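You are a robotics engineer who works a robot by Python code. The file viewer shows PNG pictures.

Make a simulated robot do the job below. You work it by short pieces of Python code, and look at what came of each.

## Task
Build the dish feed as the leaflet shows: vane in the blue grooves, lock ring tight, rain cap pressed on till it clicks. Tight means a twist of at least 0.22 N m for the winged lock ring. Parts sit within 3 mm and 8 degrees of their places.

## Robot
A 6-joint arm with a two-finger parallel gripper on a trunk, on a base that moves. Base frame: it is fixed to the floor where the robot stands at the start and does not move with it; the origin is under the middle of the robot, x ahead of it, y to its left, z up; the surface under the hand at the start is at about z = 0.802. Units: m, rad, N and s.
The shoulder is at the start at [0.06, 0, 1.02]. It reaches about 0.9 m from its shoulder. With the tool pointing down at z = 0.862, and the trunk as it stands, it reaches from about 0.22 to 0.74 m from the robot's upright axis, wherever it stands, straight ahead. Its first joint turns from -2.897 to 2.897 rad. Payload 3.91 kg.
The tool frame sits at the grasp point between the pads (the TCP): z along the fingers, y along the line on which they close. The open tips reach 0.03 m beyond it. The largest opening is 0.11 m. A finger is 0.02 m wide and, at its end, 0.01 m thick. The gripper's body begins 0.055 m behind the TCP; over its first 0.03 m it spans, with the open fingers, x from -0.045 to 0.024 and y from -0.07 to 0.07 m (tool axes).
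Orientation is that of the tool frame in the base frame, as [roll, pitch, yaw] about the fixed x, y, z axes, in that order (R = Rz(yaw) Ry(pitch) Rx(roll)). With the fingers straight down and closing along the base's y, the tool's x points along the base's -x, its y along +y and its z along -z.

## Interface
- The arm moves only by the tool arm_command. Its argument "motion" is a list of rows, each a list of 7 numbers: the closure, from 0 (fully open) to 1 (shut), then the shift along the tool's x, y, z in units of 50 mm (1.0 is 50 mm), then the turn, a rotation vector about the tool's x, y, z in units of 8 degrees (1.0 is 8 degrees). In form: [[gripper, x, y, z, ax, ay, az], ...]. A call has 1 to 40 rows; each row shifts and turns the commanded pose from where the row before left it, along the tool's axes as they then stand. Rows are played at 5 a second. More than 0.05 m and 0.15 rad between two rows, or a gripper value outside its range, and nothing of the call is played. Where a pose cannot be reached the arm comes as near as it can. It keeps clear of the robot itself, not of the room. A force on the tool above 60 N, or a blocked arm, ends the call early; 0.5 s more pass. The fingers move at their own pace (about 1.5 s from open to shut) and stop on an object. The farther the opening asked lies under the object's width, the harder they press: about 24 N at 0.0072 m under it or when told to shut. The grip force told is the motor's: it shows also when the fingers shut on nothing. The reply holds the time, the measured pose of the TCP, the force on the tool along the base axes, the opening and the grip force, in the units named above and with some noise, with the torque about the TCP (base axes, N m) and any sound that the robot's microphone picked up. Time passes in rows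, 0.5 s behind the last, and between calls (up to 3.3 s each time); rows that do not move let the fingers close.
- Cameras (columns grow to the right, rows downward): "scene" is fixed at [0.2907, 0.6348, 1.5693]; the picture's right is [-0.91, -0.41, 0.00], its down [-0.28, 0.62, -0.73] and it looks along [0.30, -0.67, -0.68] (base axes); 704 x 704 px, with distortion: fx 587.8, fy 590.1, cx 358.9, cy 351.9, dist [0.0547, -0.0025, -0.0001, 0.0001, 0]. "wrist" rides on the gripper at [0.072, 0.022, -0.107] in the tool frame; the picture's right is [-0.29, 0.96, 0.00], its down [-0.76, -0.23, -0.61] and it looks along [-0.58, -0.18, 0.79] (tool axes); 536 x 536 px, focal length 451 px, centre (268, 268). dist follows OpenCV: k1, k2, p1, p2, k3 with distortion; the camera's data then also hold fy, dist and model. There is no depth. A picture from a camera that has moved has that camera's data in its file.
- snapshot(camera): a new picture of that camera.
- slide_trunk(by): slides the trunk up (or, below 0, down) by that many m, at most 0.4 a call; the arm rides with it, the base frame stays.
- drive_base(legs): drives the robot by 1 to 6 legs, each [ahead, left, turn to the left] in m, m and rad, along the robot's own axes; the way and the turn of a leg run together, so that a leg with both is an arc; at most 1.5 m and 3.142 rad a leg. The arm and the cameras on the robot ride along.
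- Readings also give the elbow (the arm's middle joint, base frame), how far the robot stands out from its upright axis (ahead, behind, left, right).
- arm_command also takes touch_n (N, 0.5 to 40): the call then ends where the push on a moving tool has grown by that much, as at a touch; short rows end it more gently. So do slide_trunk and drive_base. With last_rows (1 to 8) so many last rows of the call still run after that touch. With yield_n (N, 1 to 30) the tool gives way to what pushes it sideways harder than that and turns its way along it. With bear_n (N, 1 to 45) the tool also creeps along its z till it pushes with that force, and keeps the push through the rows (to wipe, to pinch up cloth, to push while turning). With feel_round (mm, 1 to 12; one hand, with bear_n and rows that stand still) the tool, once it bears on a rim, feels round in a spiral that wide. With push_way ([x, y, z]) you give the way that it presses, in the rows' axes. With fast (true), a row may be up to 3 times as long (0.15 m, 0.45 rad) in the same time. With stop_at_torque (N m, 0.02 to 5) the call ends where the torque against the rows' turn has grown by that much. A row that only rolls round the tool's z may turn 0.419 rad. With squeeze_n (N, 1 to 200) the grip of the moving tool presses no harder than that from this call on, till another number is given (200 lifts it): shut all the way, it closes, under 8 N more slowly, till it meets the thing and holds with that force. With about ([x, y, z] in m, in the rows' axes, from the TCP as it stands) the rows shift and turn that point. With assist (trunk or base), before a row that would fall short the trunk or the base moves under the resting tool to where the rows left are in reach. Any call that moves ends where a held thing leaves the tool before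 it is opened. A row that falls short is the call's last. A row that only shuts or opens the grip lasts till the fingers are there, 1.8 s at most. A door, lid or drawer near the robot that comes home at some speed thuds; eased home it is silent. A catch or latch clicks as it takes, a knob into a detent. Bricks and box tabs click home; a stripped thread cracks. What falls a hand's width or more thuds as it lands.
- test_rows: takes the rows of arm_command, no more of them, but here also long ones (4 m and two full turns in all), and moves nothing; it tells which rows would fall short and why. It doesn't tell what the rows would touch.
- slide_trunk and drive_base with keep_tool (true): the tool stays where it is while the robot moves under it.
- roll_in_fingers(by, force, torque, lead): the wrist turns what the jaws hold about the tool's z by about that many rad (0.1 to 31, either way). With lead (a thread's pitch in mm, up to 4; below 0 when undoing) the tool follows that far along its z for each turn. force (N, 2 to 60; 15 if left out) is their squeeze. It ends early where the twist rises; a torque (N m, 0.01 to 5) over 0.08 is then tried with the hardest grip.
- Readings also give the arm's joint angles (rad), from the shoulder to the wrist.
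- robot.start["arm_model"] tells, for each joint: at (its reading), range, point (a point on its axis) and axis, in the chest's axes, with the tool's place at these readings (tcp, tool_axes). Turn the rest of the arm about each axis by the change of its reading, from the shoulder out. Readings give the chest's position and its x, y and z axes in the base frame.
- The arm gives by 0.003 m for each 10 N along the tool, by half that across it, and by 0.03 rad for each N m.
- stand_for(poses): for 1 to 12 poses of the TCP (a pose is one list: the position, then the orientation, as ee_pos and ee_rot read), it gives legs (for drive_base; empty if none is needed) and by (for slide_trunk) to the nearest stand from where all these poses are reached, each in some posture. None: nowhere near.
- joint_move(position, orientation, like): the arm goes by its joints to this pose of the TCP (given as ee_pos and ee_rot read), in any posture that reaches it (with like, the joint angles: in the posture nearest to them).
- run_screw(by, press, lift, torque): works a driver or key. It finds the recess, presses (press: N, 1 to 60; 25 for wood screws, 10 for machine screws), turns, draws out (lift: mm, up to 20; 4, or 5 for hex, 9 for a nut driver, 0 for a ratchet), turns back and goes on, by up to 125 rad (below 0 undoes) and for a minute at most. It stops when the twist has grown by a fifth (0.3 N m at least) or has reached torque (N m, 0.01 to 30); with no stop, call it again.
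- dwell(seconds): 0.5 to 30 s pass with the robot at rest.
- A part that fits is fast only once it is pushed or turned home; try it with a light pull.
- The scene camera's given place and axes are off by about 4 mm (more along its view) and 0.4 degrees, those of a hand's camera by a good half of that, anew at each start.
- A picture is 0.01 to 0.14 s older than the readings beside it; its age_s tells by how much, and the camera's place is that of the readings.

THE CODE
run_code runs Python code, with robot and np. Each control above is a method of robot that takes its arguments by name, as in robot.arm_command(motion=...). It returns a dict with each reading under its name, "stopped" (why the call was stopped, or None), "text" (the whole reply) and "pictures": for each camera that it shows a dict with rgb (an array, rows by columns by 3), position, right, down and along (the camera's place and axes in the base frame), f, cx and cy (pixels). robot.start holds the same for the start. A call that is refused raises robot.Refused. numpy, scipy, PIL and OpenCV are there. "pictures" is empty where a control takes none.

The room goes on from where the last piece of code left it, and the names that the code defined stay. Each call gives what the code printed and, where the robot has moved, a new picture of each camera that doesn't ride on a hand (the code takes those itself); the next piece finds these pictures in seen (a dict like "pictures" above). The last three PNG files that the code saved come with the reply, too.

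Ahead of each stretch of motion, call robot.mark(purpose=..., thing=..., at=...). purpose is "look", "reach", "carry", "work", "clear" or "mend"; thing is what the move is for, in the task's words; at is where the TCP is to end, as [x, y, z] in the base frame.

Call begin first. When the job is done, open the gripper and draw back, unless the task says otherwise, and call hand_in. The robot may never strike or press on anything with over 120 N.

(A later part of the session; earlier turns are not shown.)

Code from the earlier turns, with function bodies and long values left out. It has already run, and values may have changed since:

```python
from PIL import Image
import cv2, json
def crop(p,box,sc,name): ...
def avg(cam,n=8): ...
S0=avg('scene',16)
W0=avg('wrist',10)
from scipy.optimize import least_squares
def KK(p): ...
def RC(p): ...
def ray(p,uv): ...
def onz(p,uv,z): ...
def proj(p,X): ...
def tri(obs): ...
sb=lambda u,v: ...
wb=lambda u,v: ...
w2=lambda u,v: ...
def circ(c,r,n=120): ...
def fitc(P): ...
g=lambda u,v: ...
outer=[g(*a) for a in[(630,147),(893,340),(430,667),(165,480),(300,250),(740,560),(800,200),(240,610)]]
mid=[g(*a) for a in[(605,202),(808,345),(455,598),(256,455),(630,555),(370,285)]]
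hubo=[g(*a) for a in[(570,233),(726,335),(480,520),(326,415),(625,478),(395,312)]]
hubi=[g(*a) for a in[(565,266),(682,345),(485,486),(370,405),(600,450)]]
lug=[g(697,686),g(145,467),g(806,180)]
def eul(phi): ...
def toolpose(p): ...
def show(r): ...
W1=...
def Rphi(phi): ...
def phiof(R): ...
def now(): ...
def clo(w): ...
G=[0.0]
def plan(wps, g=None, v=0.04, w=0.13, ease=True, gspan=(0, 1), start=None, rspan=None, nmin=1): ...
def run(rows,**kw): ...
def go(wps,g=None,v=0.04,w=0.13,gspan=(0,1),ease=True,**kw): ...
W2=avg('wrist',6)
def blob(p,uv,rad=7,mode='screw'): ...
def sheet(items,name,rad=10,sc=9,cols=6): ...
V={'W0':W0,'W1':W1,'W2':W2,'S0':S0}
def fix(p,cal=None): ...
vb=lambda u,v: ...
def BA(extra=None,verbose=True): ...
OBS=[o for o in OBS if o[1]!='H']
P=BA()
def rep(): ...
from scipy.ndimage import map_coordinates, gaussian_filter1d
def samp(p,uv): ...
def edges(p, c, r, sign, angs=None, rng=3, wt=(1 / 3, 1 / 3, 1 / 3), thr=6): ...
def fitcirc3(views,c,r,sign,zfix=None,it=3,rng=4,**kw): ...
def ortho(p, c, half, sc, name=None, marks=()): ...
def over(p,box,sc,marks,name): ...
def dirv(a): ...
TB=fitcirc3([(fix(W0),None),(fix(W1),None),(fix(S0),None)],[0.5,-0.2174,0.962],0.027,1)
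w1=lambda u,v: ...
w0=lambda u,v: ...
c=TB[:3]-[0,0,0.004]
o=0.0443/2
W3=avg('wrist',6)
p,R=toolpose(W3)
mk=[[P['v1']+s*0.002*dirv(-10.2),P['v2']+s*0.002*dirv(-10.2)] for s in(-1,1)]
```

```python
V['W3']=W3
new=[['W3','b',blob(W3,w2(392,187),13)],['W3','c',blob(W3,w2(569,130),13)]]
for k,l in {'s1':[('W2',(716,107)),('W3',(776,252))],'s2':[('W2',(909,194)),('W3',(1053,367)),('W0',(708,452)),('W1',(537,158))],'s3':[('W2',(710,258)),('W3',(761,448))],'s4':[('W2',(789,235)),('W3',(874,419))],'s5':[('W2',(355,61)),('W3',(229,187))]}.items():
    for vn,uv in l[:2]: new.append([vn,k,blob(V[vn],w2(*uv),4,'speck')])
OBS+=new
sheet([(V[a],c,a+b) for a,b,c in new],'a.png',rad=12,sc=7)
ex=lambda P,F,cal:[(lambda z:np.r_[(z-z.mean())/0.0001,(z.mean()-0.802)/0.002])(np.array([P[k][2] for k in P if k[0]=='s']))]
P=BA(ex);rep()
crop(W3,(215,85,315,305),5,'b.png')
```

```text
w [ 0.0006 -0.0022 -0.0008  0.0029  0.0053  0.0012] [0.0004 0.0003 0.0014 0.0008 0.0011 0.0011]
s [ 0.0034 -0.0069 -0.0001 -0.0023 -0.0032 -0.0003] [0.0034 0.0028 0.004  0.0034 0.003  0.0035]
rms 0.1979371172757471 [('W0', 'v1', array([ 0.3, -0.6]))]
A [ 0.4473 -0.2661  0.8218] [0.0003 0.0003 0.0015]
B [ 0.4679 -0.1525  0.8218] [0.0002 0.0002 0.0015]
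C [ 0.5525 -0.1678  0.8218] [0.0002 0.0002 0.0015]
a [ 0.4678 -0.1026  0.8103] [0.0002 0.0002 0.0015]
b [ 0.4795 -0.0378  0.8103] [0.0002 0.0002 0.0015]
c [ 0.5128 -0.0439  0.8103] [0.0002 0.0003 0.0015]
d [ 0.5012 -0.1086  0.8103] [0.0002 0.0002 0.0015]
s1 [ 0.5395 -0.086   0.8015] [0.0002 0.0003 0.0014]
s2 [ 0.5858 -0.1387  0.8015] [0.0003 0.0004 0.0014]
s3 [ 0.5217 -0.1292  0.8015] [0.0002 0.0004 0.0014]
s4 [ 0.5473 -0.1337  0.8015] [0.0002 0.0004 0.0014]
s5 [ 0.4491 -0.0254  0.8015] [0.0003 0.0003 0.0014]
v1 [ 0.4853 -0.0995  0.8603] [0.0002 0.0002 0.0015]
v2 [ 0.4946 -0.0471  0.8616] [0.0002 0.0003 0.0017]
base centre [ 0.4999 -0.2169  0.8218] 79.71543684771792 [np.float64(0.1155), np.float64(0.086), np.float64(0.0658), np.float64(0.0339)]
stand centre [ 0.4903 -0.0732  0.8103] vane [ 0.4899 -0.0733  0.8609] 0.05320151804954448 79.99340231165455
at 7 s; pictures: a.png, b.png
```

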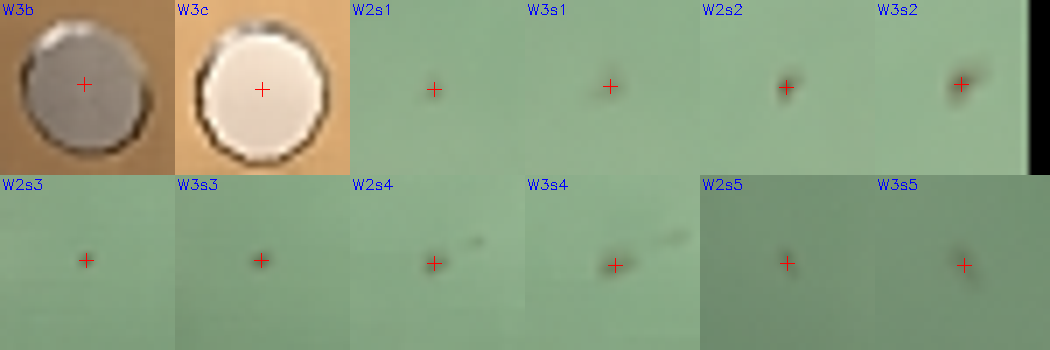

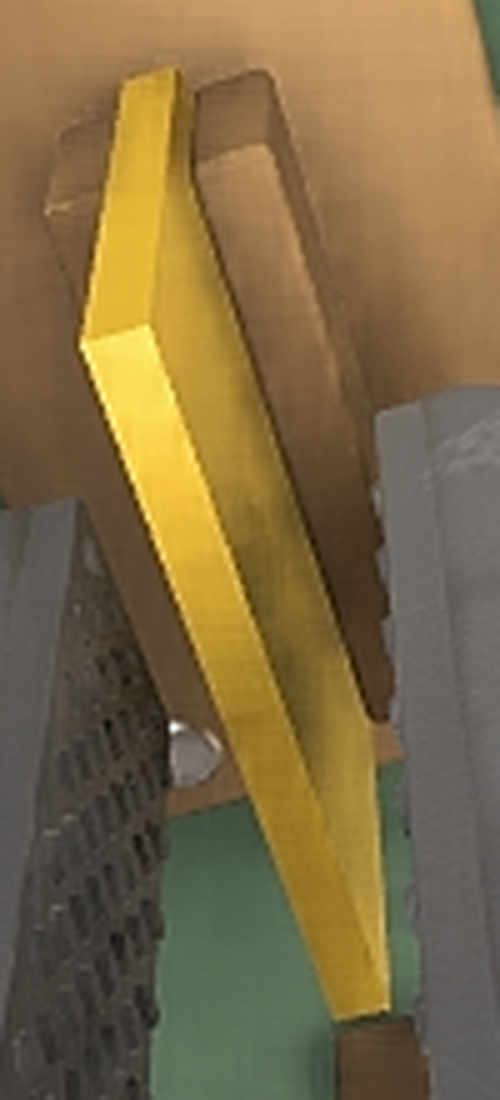

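```python
v3=lambda u,v:(215+u/5,85+v/5)
OBS+=[['W3','v1',v3(365,1014)],['W3','v2',v3(116,334)],['W3','v3',v3(150,75)],['W2','v3',vb(229,93)]]
P=BA(ex);rep()
def intool(p,uv,axis,val):
    q=fix(p);t,R=toolpose(p);o=R.T@(q['position']-t);d=ray(q,uv)@R
    return np.squeeze(o+d*((val-o[axis])/d[:,axis])[:,None])
print(intool(W3,[v3(76,500),v3(378,411)],2,0.03))
print(intool(W2,[(90+310/3,130+194/3),(90+714/3,130+82/3)],2,0.03))
t,R=toolpose(W3);print([R.T@(P[k]-t) for k in('v1','v2','v3')])
TB=fitcirc3([(fix(W0),None),(fix(W1),None)],TB[:3],TB[3],1)
```

```text
w [ 0.0009 -0.0024 -0.0009  0.003   0.0058  0.0011] [0.0004 0.0003 0.0014 0.0007 0.001  0.001 ]
s [ 0.0033 -0.0054 -0.0015 -0.0009 -0.0027 -0.0006] [0.0034 0.0027 0.0039 0.0033 0.003  0.0034]
rms 0.20980109233620192 [('W1', 'C', array([0.4, 0.6])), ('W0', 'v1', array([ 0.1, -0.8]))]
A [ 0.4471 -0.2662  0.8214] [0.0003 0.0003 0.0015]
B [ 0.4678 -0.1524  0.8214] [0.0002 0.0002 0.0015]
C [ 0.5525 -0.1678  0.8214] [0.0002 0.0002 0.0015]
a [ 0.4677 -0.1025  0.8099] [0.0002 0.0002 0.0015]
b [ 0.4793 -0.0376  0.8099] [0.0002 0.0002 0.0015]
c [ 0.5127 -0.0436  0.8099] [0.0002 0.0002 0.0015]
d [ 0.5011 -0.1085  0.8099] [0.0002 0.0002 0.0015]
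s1 [ 0.5394 -0.0857  0.8016] [0.0002 0.0003 0.0014]
s2 [ 0.5858 -0.1384  0.8016] [0.0003 0.0004 0.0014]
s3 [ 0.5217 -0.1289  0.8016] [0.0002 0.0004 0.0014]
s4 [ 0.5473 -0.1334  0.8016] [0.0002 0.0004 0.0014]
s5 [ 0.4491 -0.0251  0.8016] [0.0003 0.0002 0.0014]
v1 [ 0.4853 -0.0994  0.8595] [0.0002 0.0002 0.0015]
v2 [ 0.4945 -0.0471  0.8603] [0.0002 0.0003 0.0015]
v3 [ 0.4951 -0.0468  0.8148] [0.0003 0.0004 0.002 ]
base centre [ 0.4998 -0.217   0.8214] 79.6788342810088 [np.float64(0.1157), np.float64(0.0861), np.float64(0.0659), np.float64(0.0339)]
stand centre [ 0.4902 -0.0731  0.8099] vane [ 0.4899 -0.0733  0.8599] 0.05310309409218162 79.9679351016037
[[ 0.0093 -0.0122  0.03  ]
 [ 0.0097  0.009   0.03  ]]
[[ 0.0095 -0.0255  0.03  ]
 [ 0.0095  0.0215  0.03  ]]
[array([-0.0269, -0.0025,  0.014 ]), array([ 0.0262, -0.0028,  0.0131]), array([ 0.0266, -0.0023,  0.0586])]
fit [ 0.4995 -0.2179  0.9622  0.027 ] n [90, 90] mad mm 0.135
at 7 s; pictures: none, as the robot has not moved
```

```python
r=run([[1,0,-0.0008/0.05,0,0,0,0],[1,0,0,0,0,0,0],[1,0,0,0,0,0,0]])
W3b=avg('wrist',3)
if 0.001<r['opening']<0.006:
    p,R=now()
    robot.mark(purpose='carry',thing='vane',at=[0.5,-0.2174,1.04])
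    r=go([(p[0],p[1],0.91,79.7),(p[0],p[1],0.94,79.7),(0.493,-0.09,1.02,92),(0.496,-0.15,1.058,112),(0.5,-0.2174,1.04,124.7)],v=0.035)
    W4=avg('wrist',6)
    over(fix(W4),(0,0,536,536),2,[circ(TB[:3],TB[3])],'a.png')
```

```text
clock: 8.6
ee_pos: [0.4913, -0.0739, 0.8757]
ee_rot: [3.139, -0.001, 1.391]
force: [-0.6, 0.0, 0.2]
mean force: [-0.63, 0.17, 0.39]
ft_torque: [0.0, 0.02, 0.02]
opening: 0.0031
grasp_force: 23.8
joint angles: [0.541, 0.374, 0.0, 2.14, 0.005, 0.627, 1.028]
joints allow a turn about the tool's z of: [1.92, -4.014]
cam-pose [ 0.4915 -0.0727  0.873 ] 79.66 zaxis [ 0.0033  0.0012 -1.    ] stopped None
clock: 11.6
ee_pos: [0.498, -0.2193, 1.0429]
ee_rot: [3.136, -0.002, 2.175]
force: [-0.1, -0.6, -1.0]
ft_torque: [0.0, -0.02, -0.02]
opening: 0.0031
grasp_force: 23.8
joint angles: [0.81, 0.311, 0.0, 1.56, 0.005, 1.274, -0.021]
joints allow a turn about the tool's z of: [2.967, -2.967]
cam-pose [ 0.4993 -0.219   1.0425] 124.61 zaxis [ 0.0049  0.0041 -1.    ] stopped None
at 12 s; pictures: scene, a.png
```

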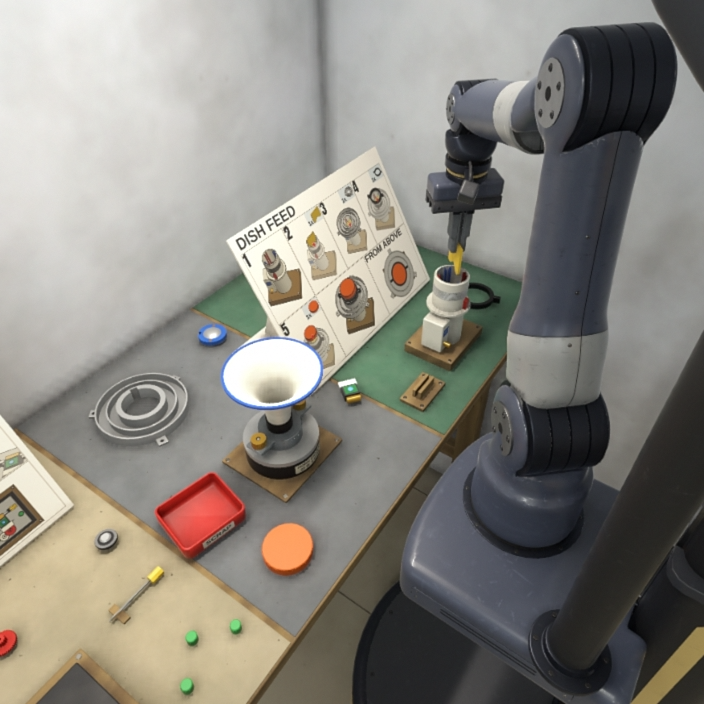

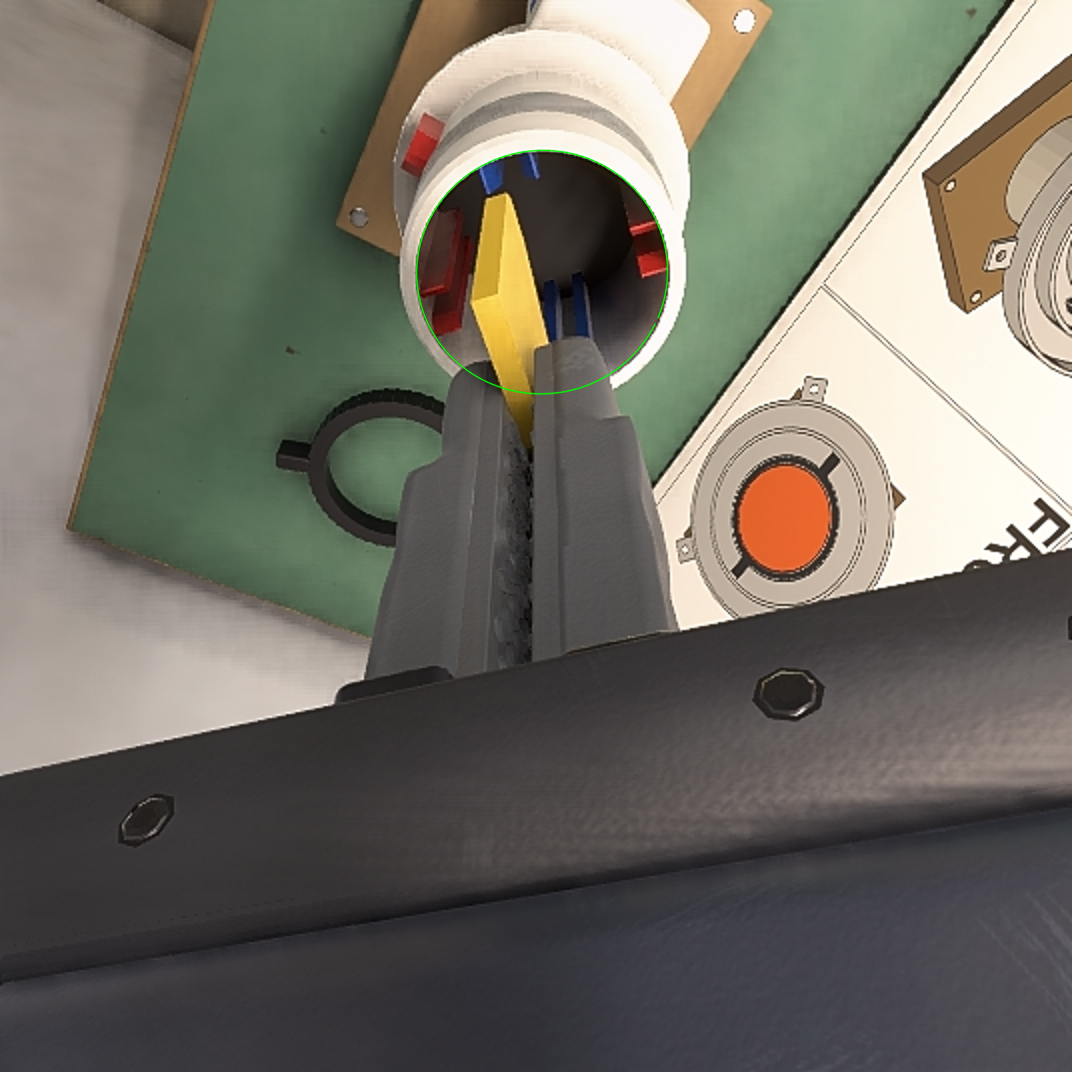

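```python
V['W4']=W4
OBS+=[['W4','A',blob(W4,w2(359,216),8)],['W4','C',blob(W4,w2(744,20),9)],['W4','s2',blob(W4,w2(971,12),4,'speck')],
 ['W4','s6',blob(W4,w2(290,350),4,'speck')],['W0','s6',blob(W0,w2(280,302),4,'speck')],['W0','s2',blob(W0,w2(708,452),4,'speck')],['W1','s2',blob(W1,w2(562,254),4,'speck')]]
P=BA(ex,False);rep()
TB=fitcirc3([(fix(W0),None),(fix(W1),None),(fix(W4),np.arange(-10,260,4))],TB[:3],TB[3],1)
T4=fitcirc3([(fix(W4),np.arange(-10,260,4))],TB[:3],TB[3],1,zfix=TB[2])
crop(W4,(195,55,350,205),7,'a.png');crop(W3b,(215,85,315,235),7,'b.png')
S4=avg('scene',8);crop(S4,(420,200,500,310),9,'c.png')
```

```text
w [ 0.0268 -0.0025 -0.0094 -0.0316  0.0337 -0.0306] [0.0003 0.0003 0.0014 0.0006 0.0007 0.0006]
s [ 0.0036  0.0466  0.0175  0.0051  0.0078 -0.0147] [0.0034 0.0026 0.0039 0.0032 0.0029 0.0032]
rms 5.352803175112931 [('W0', 'A', array([-2.2, -3.8])), ('W0', 'B', array([2.1, 2.1])), ('W0', 'a', array([-1.7,  1.7])), ('W0', 'b', array([-0.5,  1.8])), ('W0', 'd', array([-2.1,  2.3])), ('W1', 'A', array([ 7.4, -1.9])), ('W1', 'C', array([11.4,  2.4])), ('W2', 'a', array([-1.9, -1. ])), ('W2', 'b', array([-2.3, -1.4])), ('W2', 'c', array([-0.4, -1.9])), ('W2', 'd', array([-1.2, -1.1])), ('W2', 'B', array([-5.5, -2.3])), ('W2', 'C', array([-13.1,   3.4])), ('S0', 'A', array([ 1.1, -0.8])), ('S0', 'B', array([-0.8, -0.5])), ('S0', 'b', array([0.3, 1.4])), ('S0', 'c', array([-0.8,  1.1])), ('W2', 'v1', array([-0.9,  2.9])), ('W0', 'v1', array([-1. ,  4.8])), ('S0', 'v1', array([-0. , -1.7])), ('W2', 'v2', array([-1.2, -0.4])), ('W3', 'b', array([1.2, 0.9])), ('W3', 'c', array([-0. ,  1.7])), ('W2', 's1', array([ 1.2, -2. ])), ('W3', 's1', array([-0.8,  1.5])), ('W2', 's2', array([13.9, -1.7])), ('W3', 's2', array([13.3, -0.5])), ('W2', 's3', array([ 1. , -0.4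])), ('W3', 's3', array([-0.8,  0.3])), ('W2', 's4', array([ 1.9, -0.5])), ('W3', 's4', array([-1.3,  0.4])), ('W2', 's5', array([-2.1, -3.1])), ('W3', 's5', array([1.4, 2.2])), ('W3', 'v1', array([-1.5, -2.8])), ('W3', 'v2', array([0.8, 0.3])), ('W3', 'v3', array([0.8, 0.2])), ('W2', 'v3', array([-1.1, -0.3])), ('W4', 'A', array([1.7, 6.3])), ('W4', 'C', array([ 3.5, 11.9])), ('W4', 's2', array([-27.9,  -9.8])), ('W4', 's6', array([1.6, 1.2])), ('W0', 's6', array([ 0.3, -2.9])), ('W0', 's2', array([ 0.8, 10.7])), ('W1', 's2', array([  2.5, -23.2]))]
base centre [ 0.4995 -0.2144  0.8156] 78.85842829453605 [np.float64(0.125), np.float64(0.0869), np.float64(0.0718), np.float64(0.0377)]
stand centre [ 0.4912 -0.0634  0.7981] vane [ 0.4912 -0.0627  0.8544] 0.059403846753263795 81.7634646784406
fit [ 0.4968 -0.2152  0.9667  0.0267] n [67, 36, 13] mad mm 0.627
fit [ 0.4965 -0.2158  0.9667  0.0265] n [16] mad mm 0.321
at 12 s; pictures: a.png, b.png, c.png
```

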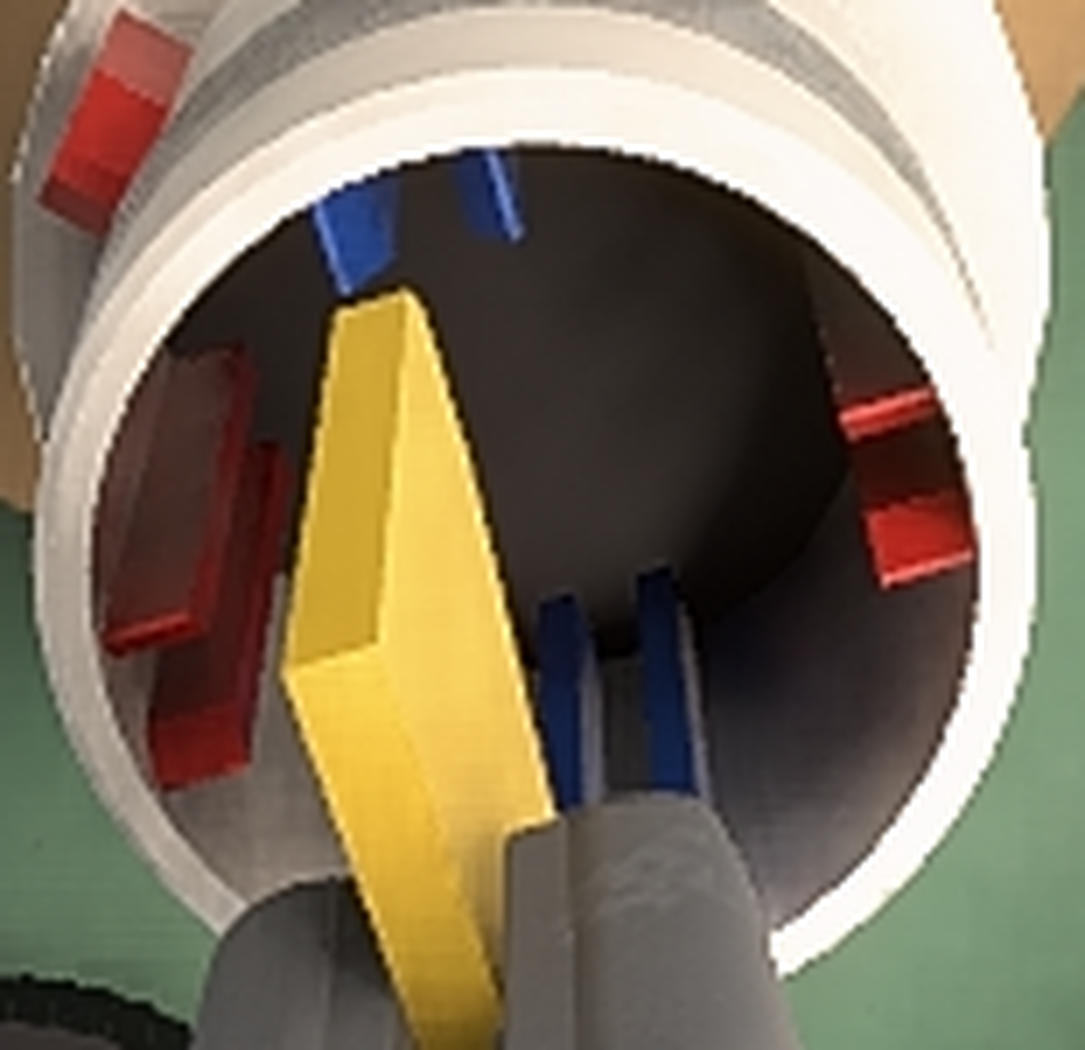

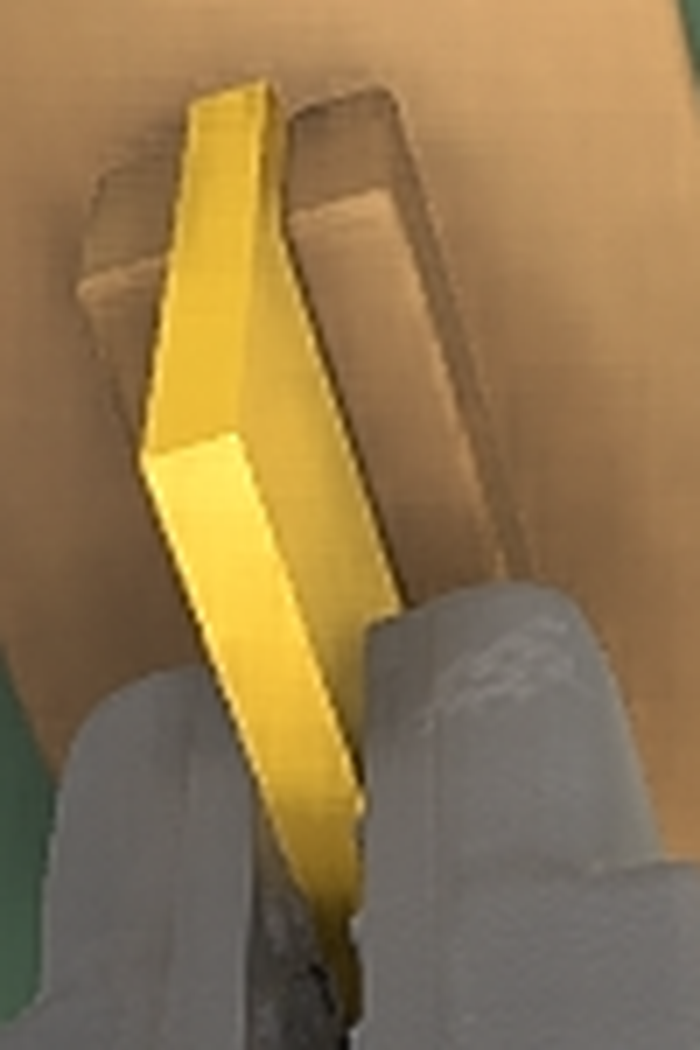

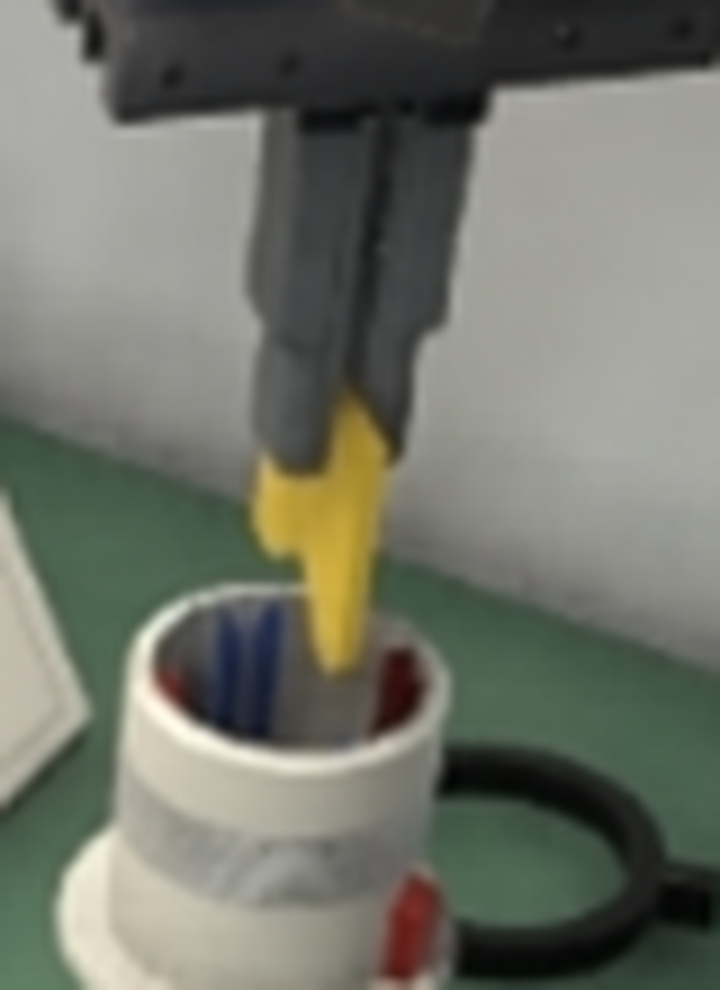

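```python
CAL={'w':np.array([0.0009,-0.0024,-0.0009,0.003,0.0058,0.0011]),'s':np.array([0.0033,-0.0054,-0.0015,-0.0009,-0.0027,-0.0006])}
for o in OBS:
    if o[1] in('s2','s6'):print(o[:2],onz(fix(V[o[0]]),o[2],0.8016))
OBS=[o for o in OBS if not(o[1]=='s2' and np.linalg.norm(onz(fix(V[o[0]]),o[2],0.8016)[:2]-[0.5858,-0.1384])>0.004)]
P=BA(ex,False);rep()
TB=fitcirc3([(fix(W0),None),(fix(W1),None),(fix(W4),np.arange(-10,260,4))],[0.4997,-0.2175,0.962],0.027,1)
T4=fitcirc3([(fix(W4),np.arange(-10,260,4))],TB[:3],TB[3],1,zfix=TB[2])
v4=lambda u,v:(195+u/7,55+v/7)
t,R=toolpose(W4)
print('tube in tool',R.T@(T4[:3]-t))
print('vane top',intool(W4,[v4(284,668),v4(380,643)],2,0.0128),'low',intool(W4,[v4(334,309),v4(409,288)],2,0.0583))
ribs=onz(fix(W4),[v4(347,293),v4(518,238),v4(843,417),v4(884,585),v4(195,634),v4(247,769)],TB[2]-0.0022)
print((ribs-t)@R);d=ribs-T4[:3];print(np.degrees(np.arctan2(d[:,1],d[:,0])),np.hypot(d[:,0],d[:,1]))
print((onz(fix(W4),[v4(575,594),v4(638,574)],TB[2]-0.054)-t)@R)
```

```text
['W2', 's2'] [ 0.5858 -0.1383  0.8016]
['W3', 's2'] [ 0.5857 -0.1385  0.8016]
['W4', 's2'] [ 0.6309 -0.1429  0.8016]
['W4', 's6'] [ 0.4302 -0.337   0.8016]
['W0', 's6'] [ 0.4288 -0.3365  0.8016]
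['W0', 's2'] [ 0.5855 -0.1377  0.8016]
['W1', 's2'] [ 0.628  -0.1434  0.8016]
w [ 0.0016 -0.003  -0.0013  0.0018  0.0083 -0.0022] [0.0003 0.0003 0.0014 0.0006 0.0007 0.0007]
s [ 0.0012 -0.0038 -0.0013 -0.0001 -0.004  -0.0047] [0.0034 0.0026 0.0039 0.0033 0.003  0.0033]
rms 0.2620249243753041 [('W1', 'C', array([1.2, 0.5])), ('W0', 'v1', array([ 0.2, -0.8]))]
base centre [ 0.5002 -0.2173  0.8215] 80.01675202829611 [np.float64(0.1162), np.float64(0.0863), np.float64(0.066), np.float64(0.034)]
stand centre [ 0.4899 -0.0728  0.8099] vane [ 0.4895 -0.0729  0.8599] 0.053272060460740976 80.21257947789658
fit [ 0.4993 -0.2179  0.9631  0.0271] n [90, 90, 65] mad mm 0.175
fit [ 0.4991 -0.218   0.9631  0.0273] n [65] mad mm 0.047
tube in tool [ 0.0009 -0.0002  0.0794]
vane top [[ 0.0272 -0.0038  0.0128]
 [ 0.0271  0.0002  0.0128]] low [[ 0.0275 -0.0035  0.0583]
 [ 0.0274  0.0006  0.0583]]
[[ 0.0218 -0.0055  0.0816]
 [ 0.0219  0.005   0.0816]
 [ 0.0063  0.0208  0.0817]
 [-0.0046  0.0209  0.0817]
 [ 0.0047 -0.0212  0.0815]
 [-0.0048 -0.0211  0.0814]]
[ 139.0492  110.8596   49.0434   19.9092 -155.6066 -130.1365] [0.0215 0.0216 0.0216 0.0218 0.0213 0.0217]
[[-0.0195 -0.0021  0.1334]
 [-0.0194  0.0031  0.1334]]
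at 12 s; pictures: none, as the robot has not moved
```

```python
def rel(dt,dz,n,g=None,dphi=0,lat_rows=1,**kw):
    # dt: tool x,y shift ; dz: world-vertical descent ; n rows
    t,R=now();down=R.T@np.array([0,0,-1.]);rows=[]
    for i in range(n):
        d=down*dz/n+(np.array([dt[0],dt[1],0])/lat_rows if i<lat_rows else 0)
        rows.append([float(G[0] if g is None else g)]+[float(x) for x in d/0.05]+[0,0,float(-dphi/8/lat_rows) if i<lat_rows else 0])
    return run(rows,**kw)
robot.mark(purpose='carry',thing='vane',at=[0.5004,-0.218,0.973])
r=rel((0.0002,0.0015),0.018,4,touch_n=3)
W5=avg('wrist',5);t,R=toolpose(W5)
T5=fitcirc3([(fix(W5),np.arange(0,250,4))],TB[:3],TB[3],1,zfix=TB[2]);print(R.T@(T5[:3]-t))
crop(W5,(185,65,350,215),6.5,'a.png')
```

```text
clock: 12.7
ee_pos: [0.5004, -0.2187, 1.0235]
ee_rot: [3.136, -0.001, 2.175]
force: [-0.4, 0.2, 0.4]
ft_torque: [0.01, 0.0, 0.01]
opening: 0.0031
grasp_force: 23.8
joint angles: [0.805, 0.332, 0.0, 1.595, 0.005, 1.218, -0.016]
joints allow a turn about the tool's z of: [2.967, -2.967]
cam-pose [ 0.5002 -0.2182  1.0207] 124.61 zaxis [ 0.0025  0.0058 -1.    ] stopped None
fit [ 0.4975 -0.2171  0.9631  0.0268] n [62] mad mm 0.04
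[ 0.0022 -0.0019  0.0576]
at 13 s; pictures: scene, a.png
```

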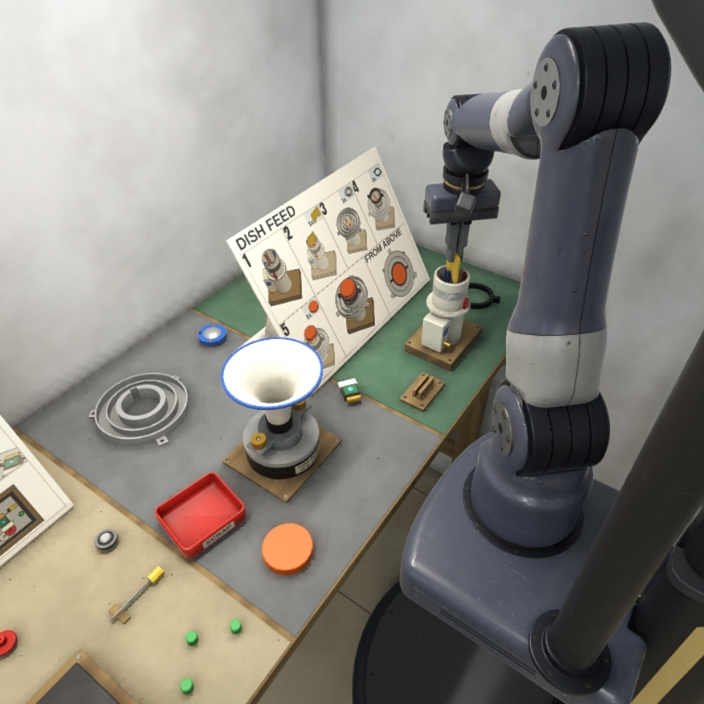

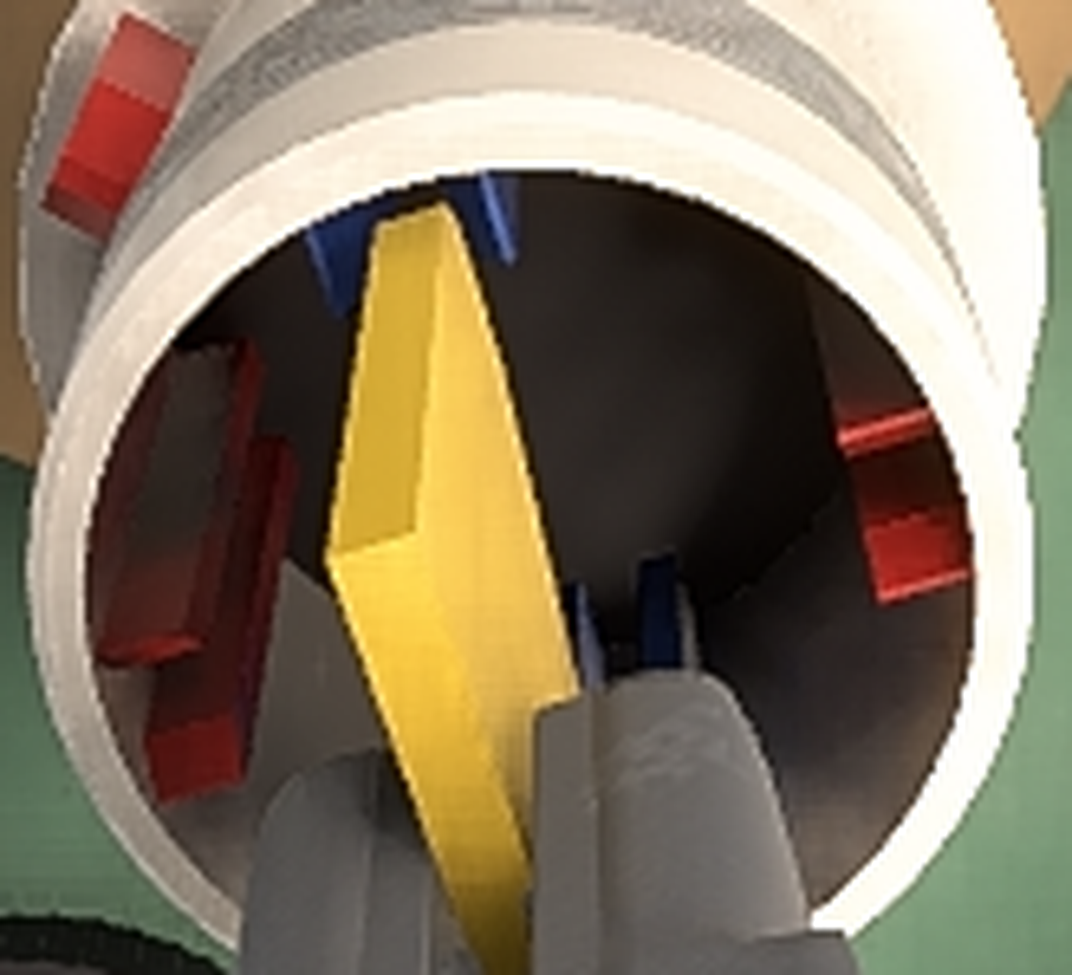

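```python
def rimtool(W,c,r,sign,angs,**kw):
    q=fix(W);T=fitcirc3([(q,angs)],c,r,sign,zfix=c[2],**kw);t,R=toolpose(W)
    X=q['position']+(T[:3]-q['position'])*r/T[3];return R.T@(X-t)
c=rimtool(W5,TB[:3],0.0273,1,np.arange(0,250,4));print(c)
r=rel((np.clip(c[0]-0.0007,-.0005,.0005),np.clip(c[1]+0.0015,-.0005,.0005)),0.054,12,touch_n=6)
W6=avg('wrist',5);crop(W6,(0,0,536,536),2,'a.png')
crop(avg('scene',6),(420,220,500,330),9,'b.png')
```

```text
fit [ 0.4975 -0.2171  0.9631  0.0268] n [62] mad mm 0.045
[ 0.0009 -0.0023  0.0606]
clock: 15.4
ee_pos: [0.5006, -0.2183, 0.9703]
ee_rot: [3.136, -0.002, 2.175]
force: [0.1, 0.5, 4.7]
ft_torque: [0.09, 0.08, -0.01]
opening: 0.0031
grasp_force: 24.0
joint angles: [0.806, 0.407, 0.0, 1.674, 0.005, 1.065, -0.017]
joints allow a turn about the tool's z of: [2.967, -2.967]
cam-pose [ 0.5003 -0.2186  0.9695] 124.56 zaxis [ 0.0026  0.006  -1.    ] stopped None
at 15 s; pictures: scene, a.png, b.png
```

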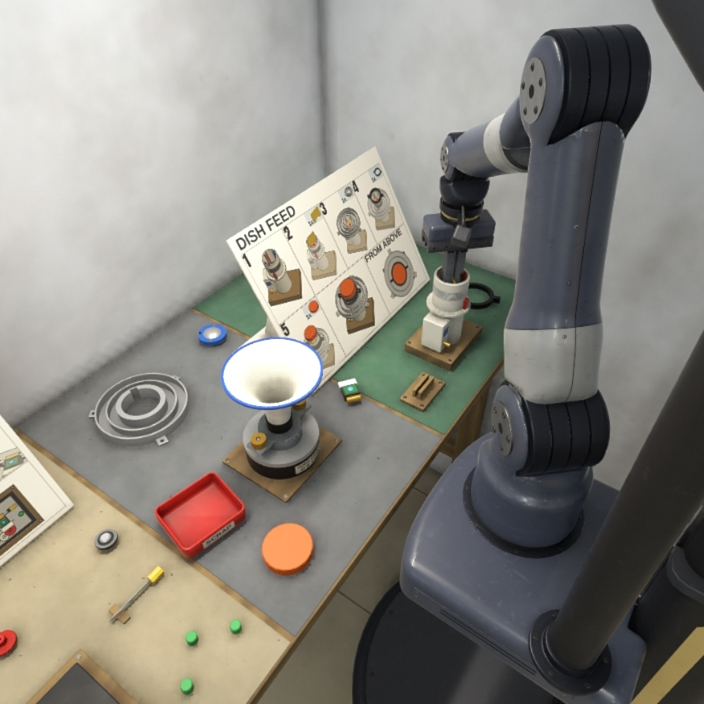

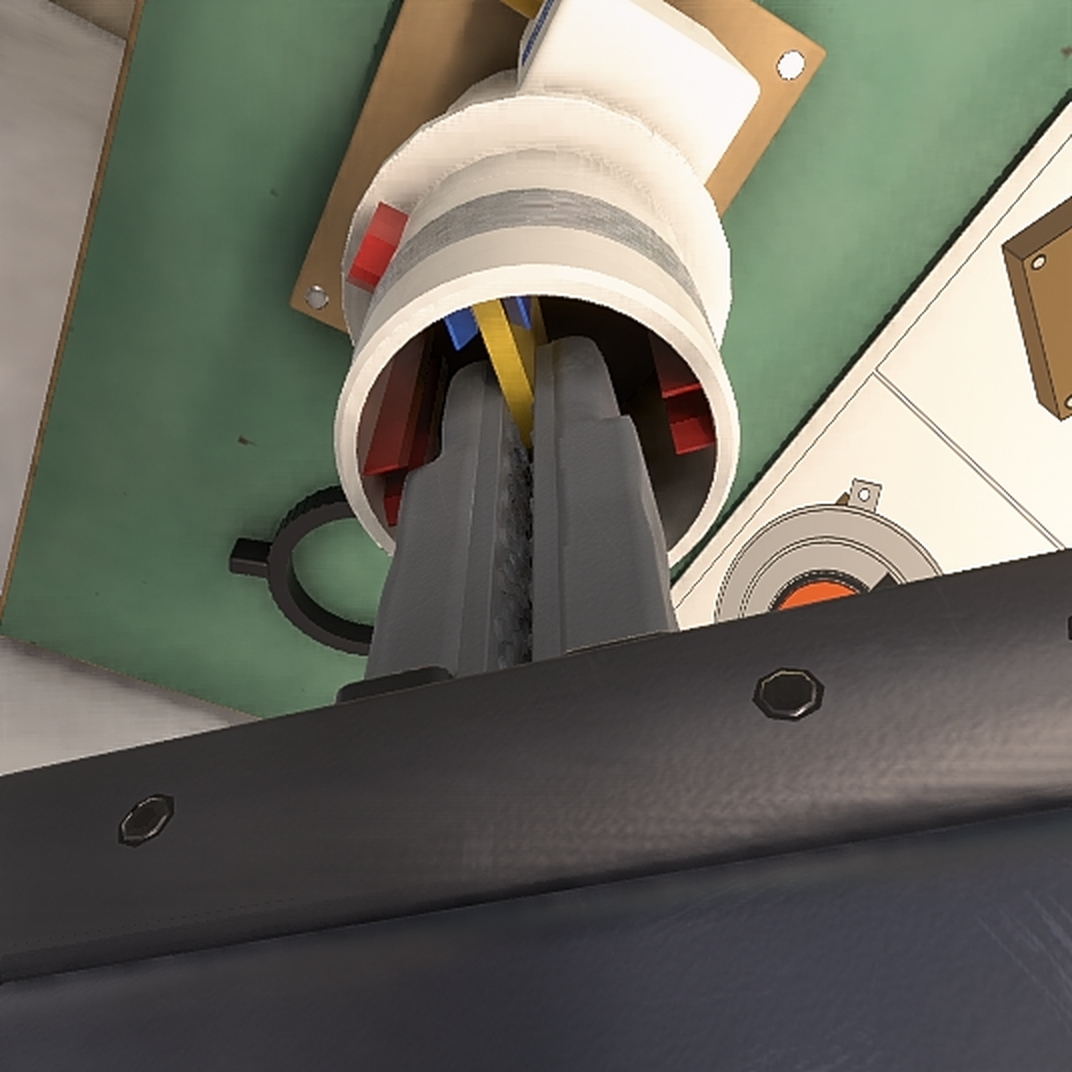

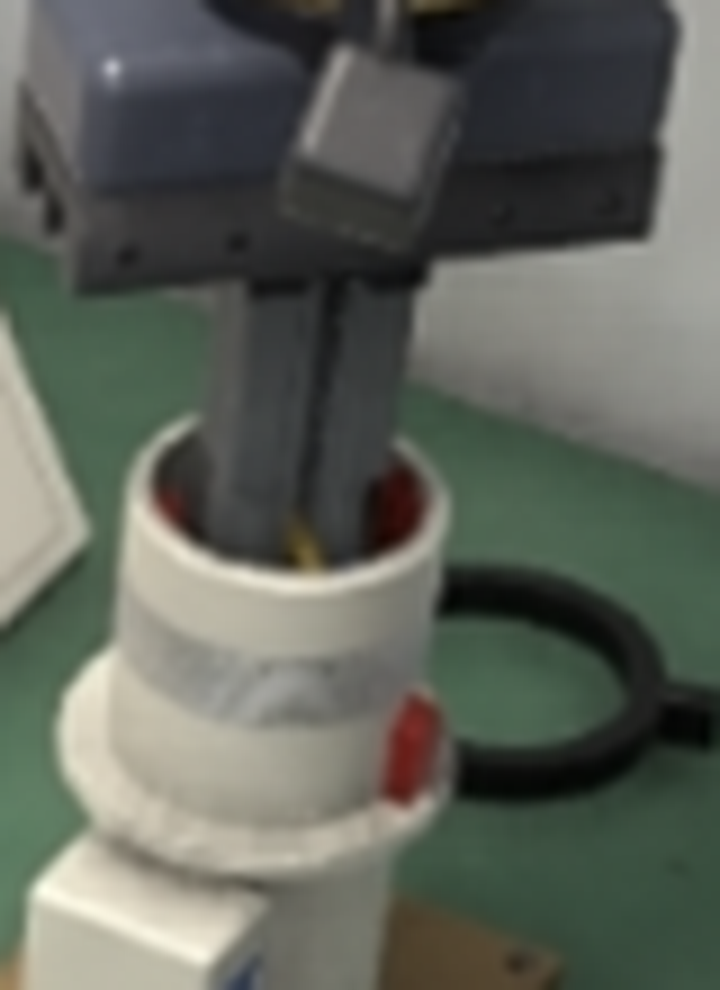

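```python
c=rimtool(W6,TB[:3],0.0273,1,np.arange(20,230,4),rng=7);print(c)
robot.mark(purpose='work',thing='vane',at=[0.5004,-0.218,0.9695])
r=run([[1,0,0,0.002/0.05,0,0,0],[1,0,0,0,0,0,0],[1,0,0,0,0,0,0]])
W7=avg('wrist',4);c=rimtool(W7,TB[:3],0.0273,1,np.arange(20,230,4),rng=7);print(c)
crop(W7,(160,40,380,300),4,'a.png')
Sf=fix(S0)
for z,Pp in((0.819,outer),(0.819,mid),(0.824,hubo),(0.824,hubi)):print(z,fitc(onz(Sf,Pp,z)))
L=onz(Sf,lug,0.805);c=fitc(L);print(c,np.degrees(np.arctan2(*(L[:,:2]-c[0]).T[::-1])))
hr=[(140+u/3.5,300+v/3.5) for u,v in[(285,268),(480,130),(638,240),(440,382),(340,180),(580,340),(330,345),(590,160)]]
print('horn base',onz(Sf,[(140+307/3.5,300+560/3.5),(140+690/3.5,300+490/3.5)],0.808).mean(0))
for z in(0.98,1.0,1.02):print(z,fitc(onz(Sf,hr,z)))
```

```text
fit [ 0.4979 -0.2178  0.9631  0.027 ] n [53] mad mm 0.047
[ 0.0013 -0.0018  0.0075]
clock: 16.1
ee_pos: [0.5007, -0.2183, 0.9703]
ee_rot: [3.136, -0.002, 2.175]
force: [0.2, 0.8, 8.6]
mean force: [-0.34, 0.41, 9.2]
ft_torque: [0.1, 0.08, -0.01]
opening: 0.0031
grasp_force: 24.1
joint angles: [0.805, 0.408, 0.0, 1.672, 0.005, 1.065, -0.017]
joints allow a turn about the tool's z of: [2.967, -2.967]
cam-pose [ 0.5004 -0.2186  0.9695] 124.58 zaxis [ 0.0024  0.0057 -1.    ] stopped None
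fit [ 0.498  -0.2179  0.9631  0.027 ] n [53] mad mm 0.032
[ 0.0013 -0.0019  0.0076]
0.819 (array([0.9124, 0.1666]), np.float64(0.07315), np.float64(0.00098))
0.819 (array([0.9111, 0.1662]), np.float64(0.05554), np.float64(0.0008))
0.824 (array([0.9115, 0.1656]), np.float64(0.04013), np.float64(0.00105))
0.824 (array([0.9128, 0.1658]), np.float64(0.03123), np.float64(0.00045))
(array([0.9117, 0.1649]), np.float64(0.08385), np.float64(0.0)) [149.012   31.2932 -90.7389]
horn base [0.6491 0.1442 0.808 ]
0.98 (array([0.6522, 0.1393]), np.float64(0.07125), np.float64(0.0009))
1.0 (array([0.64  , 0.1561]), np.float64(0.06882), np.float64(0.00087))
1.02 (array([0.6277, 0.1728]), np.float64(0.0664), np.float64(0.00084))
at 16 s; pictures: scene, a.png
```

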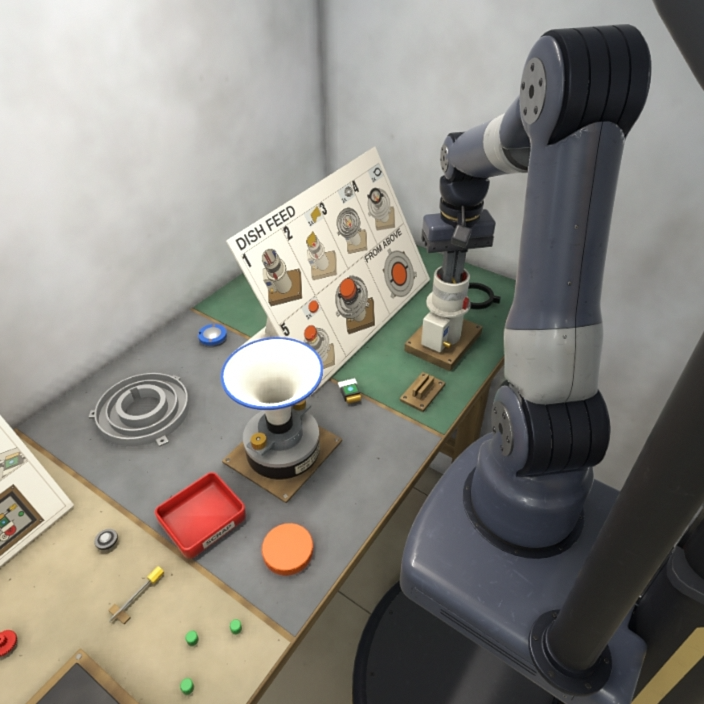

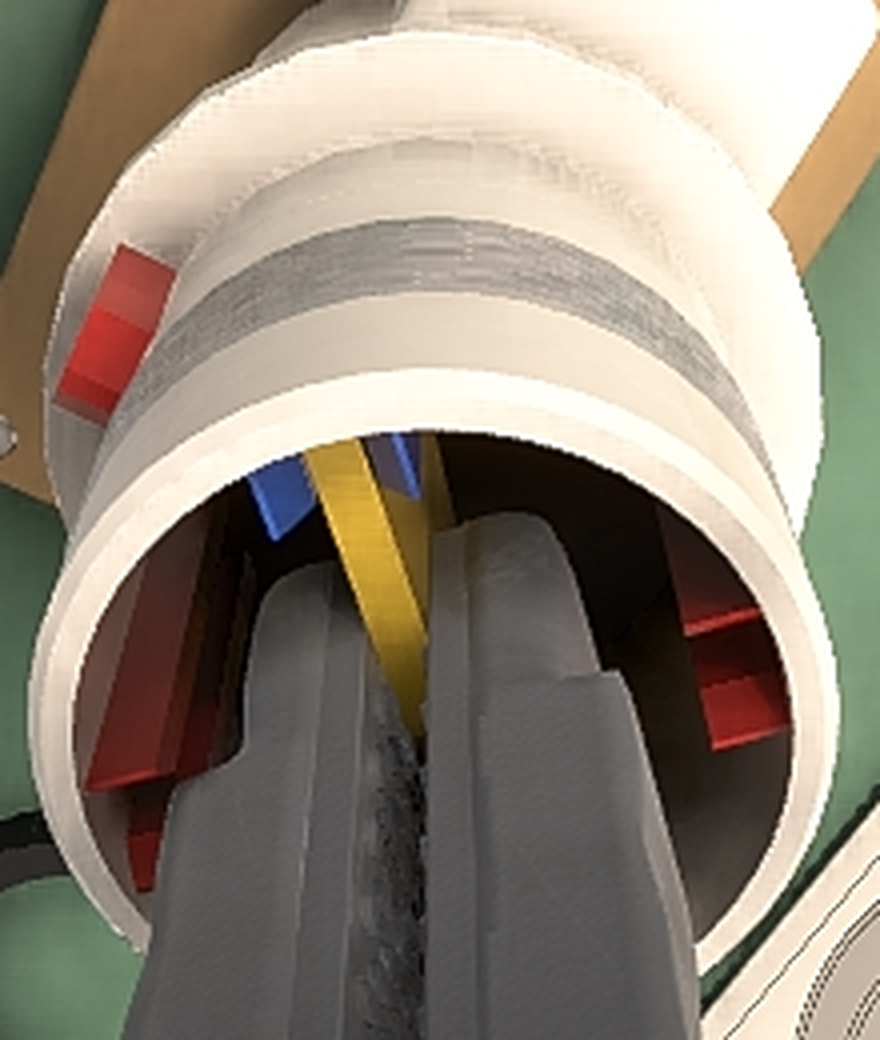

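```python
robot.mark(purpose='clear',thing='vane',at=[0.5004,-0.218,1.04])
g_=clo(0.0135)
r=run([[g_,0,0,0,0,0,0],[g_,0,0,0,0,0,0]]+[[g_,0,0,-d/0.05,0,0,0] for d in(0.008,0.016,0.022,0.018,0.009)])
W8=avg('wrist',4);crop(W8,(0,0,536,536),2,'a.png')
print('far edge',onz(Sf,[(15,430),(195,310)],0.802))
rows,T=plan([(0.56,-0.13,1.11,160),(0.68,0.03,1.13,220),(0.83,0.145,1.10,285),(0.912,0.1655,0.96,329.5)],clo(0.09),w=0.14)
print(len(rows),robot.test_rows(motion=rows)['text'])
```

```text
clock: 18.6
ee_pos: [0.5004, -0.218, 1.0401]
ee_rot: [3.136, -0.002, 2.175]
force: [-0.5, -0.2, 0.4]
ft_torque: [-0.01, 0.01, -0.01]
opening: 0.0129
grasp_force: 0.1
joint angles: [0.805, 0.312, 0.0, 1.566, 0.003, 1.267, -0.016]
joints allow a turn about the tool's z of: [2.967, -2.967]
cam-pose [ 0.5007 -0.2178  1.0387] 124.56 zaxis [ 0.0013  0.0059 -1.    ] stopped None
far edge [[ 1.0751  0.2868  0.802 ]
 [ 0.9995 -0.0971  0.802 ]]
28 every row is in reach
at 19 s; pictures: scene, a.png
```

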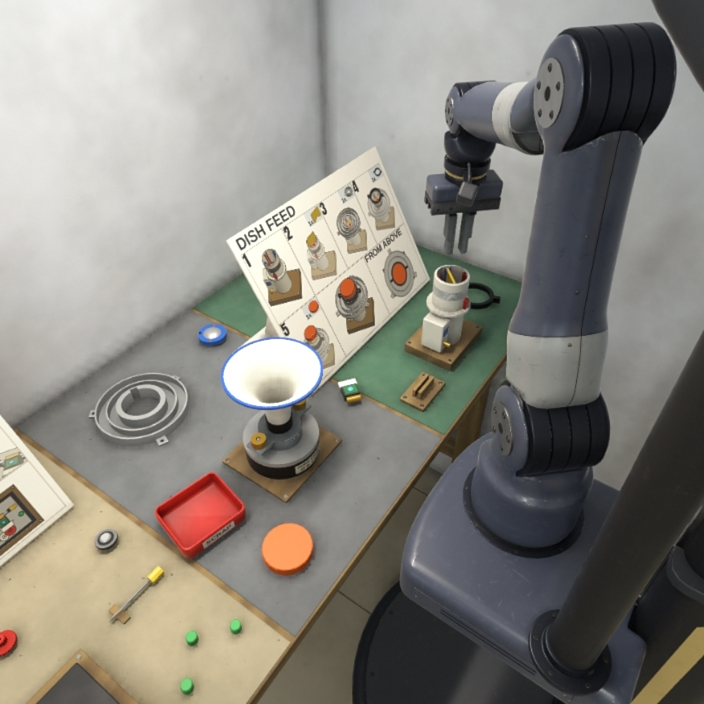

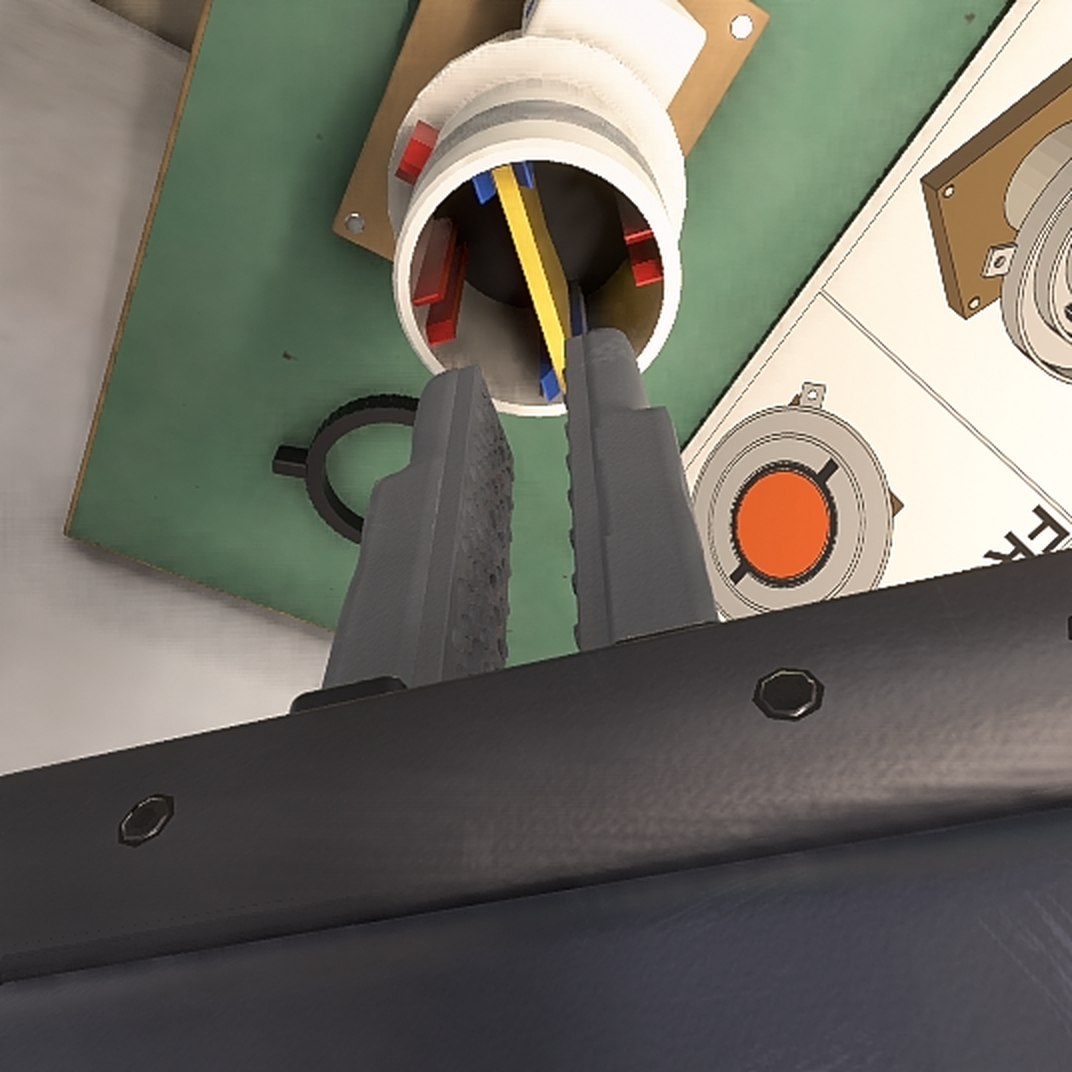

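```python
robot.mark(purpose='reach',thing='grey ring',at=[0.912,0.1655,0.93])
r=go([(0.56,-0.13,1.11,160),(0.68,0.03,1.13,220),(0.83,0.145,1.10,285),(0.912,0.1655,0.93,329.5)],clo(0.09),w=0.14)
print(r['elbow'])
W9=avg('wrist',6);S9=avg('scene',6)
over(fix(W9),(0,0,536,536),2,[circ([0.912,0.1655,0.824],0.040)],'a.png')
```

```text
clock: 25.4
ee_pos: [0.9089, 0.1686, 0.9307]
ee_rot: [3.137, -0.003, -0.526]
force: [-0.5, 0.5, -0.2]
ft_torque: [-0.05, -0.02, -0.01]
opening: 0.0902
grasp_force: 0.0
joint angles: [-0.272, 1.059, 0.0, 0.684, -0.005, 1.396, -2.519]
joints allow a turn about the tool's z of: [5.411, -0.349]
cam-pose [0.9074 0.1693 0.9289] 329.74 zaxis [-0.0008 -0.0069 -1.    ] stopped None
[0.5811, 0.1389, 1.2243]
at 25 s; pictures: scene, a.png
```

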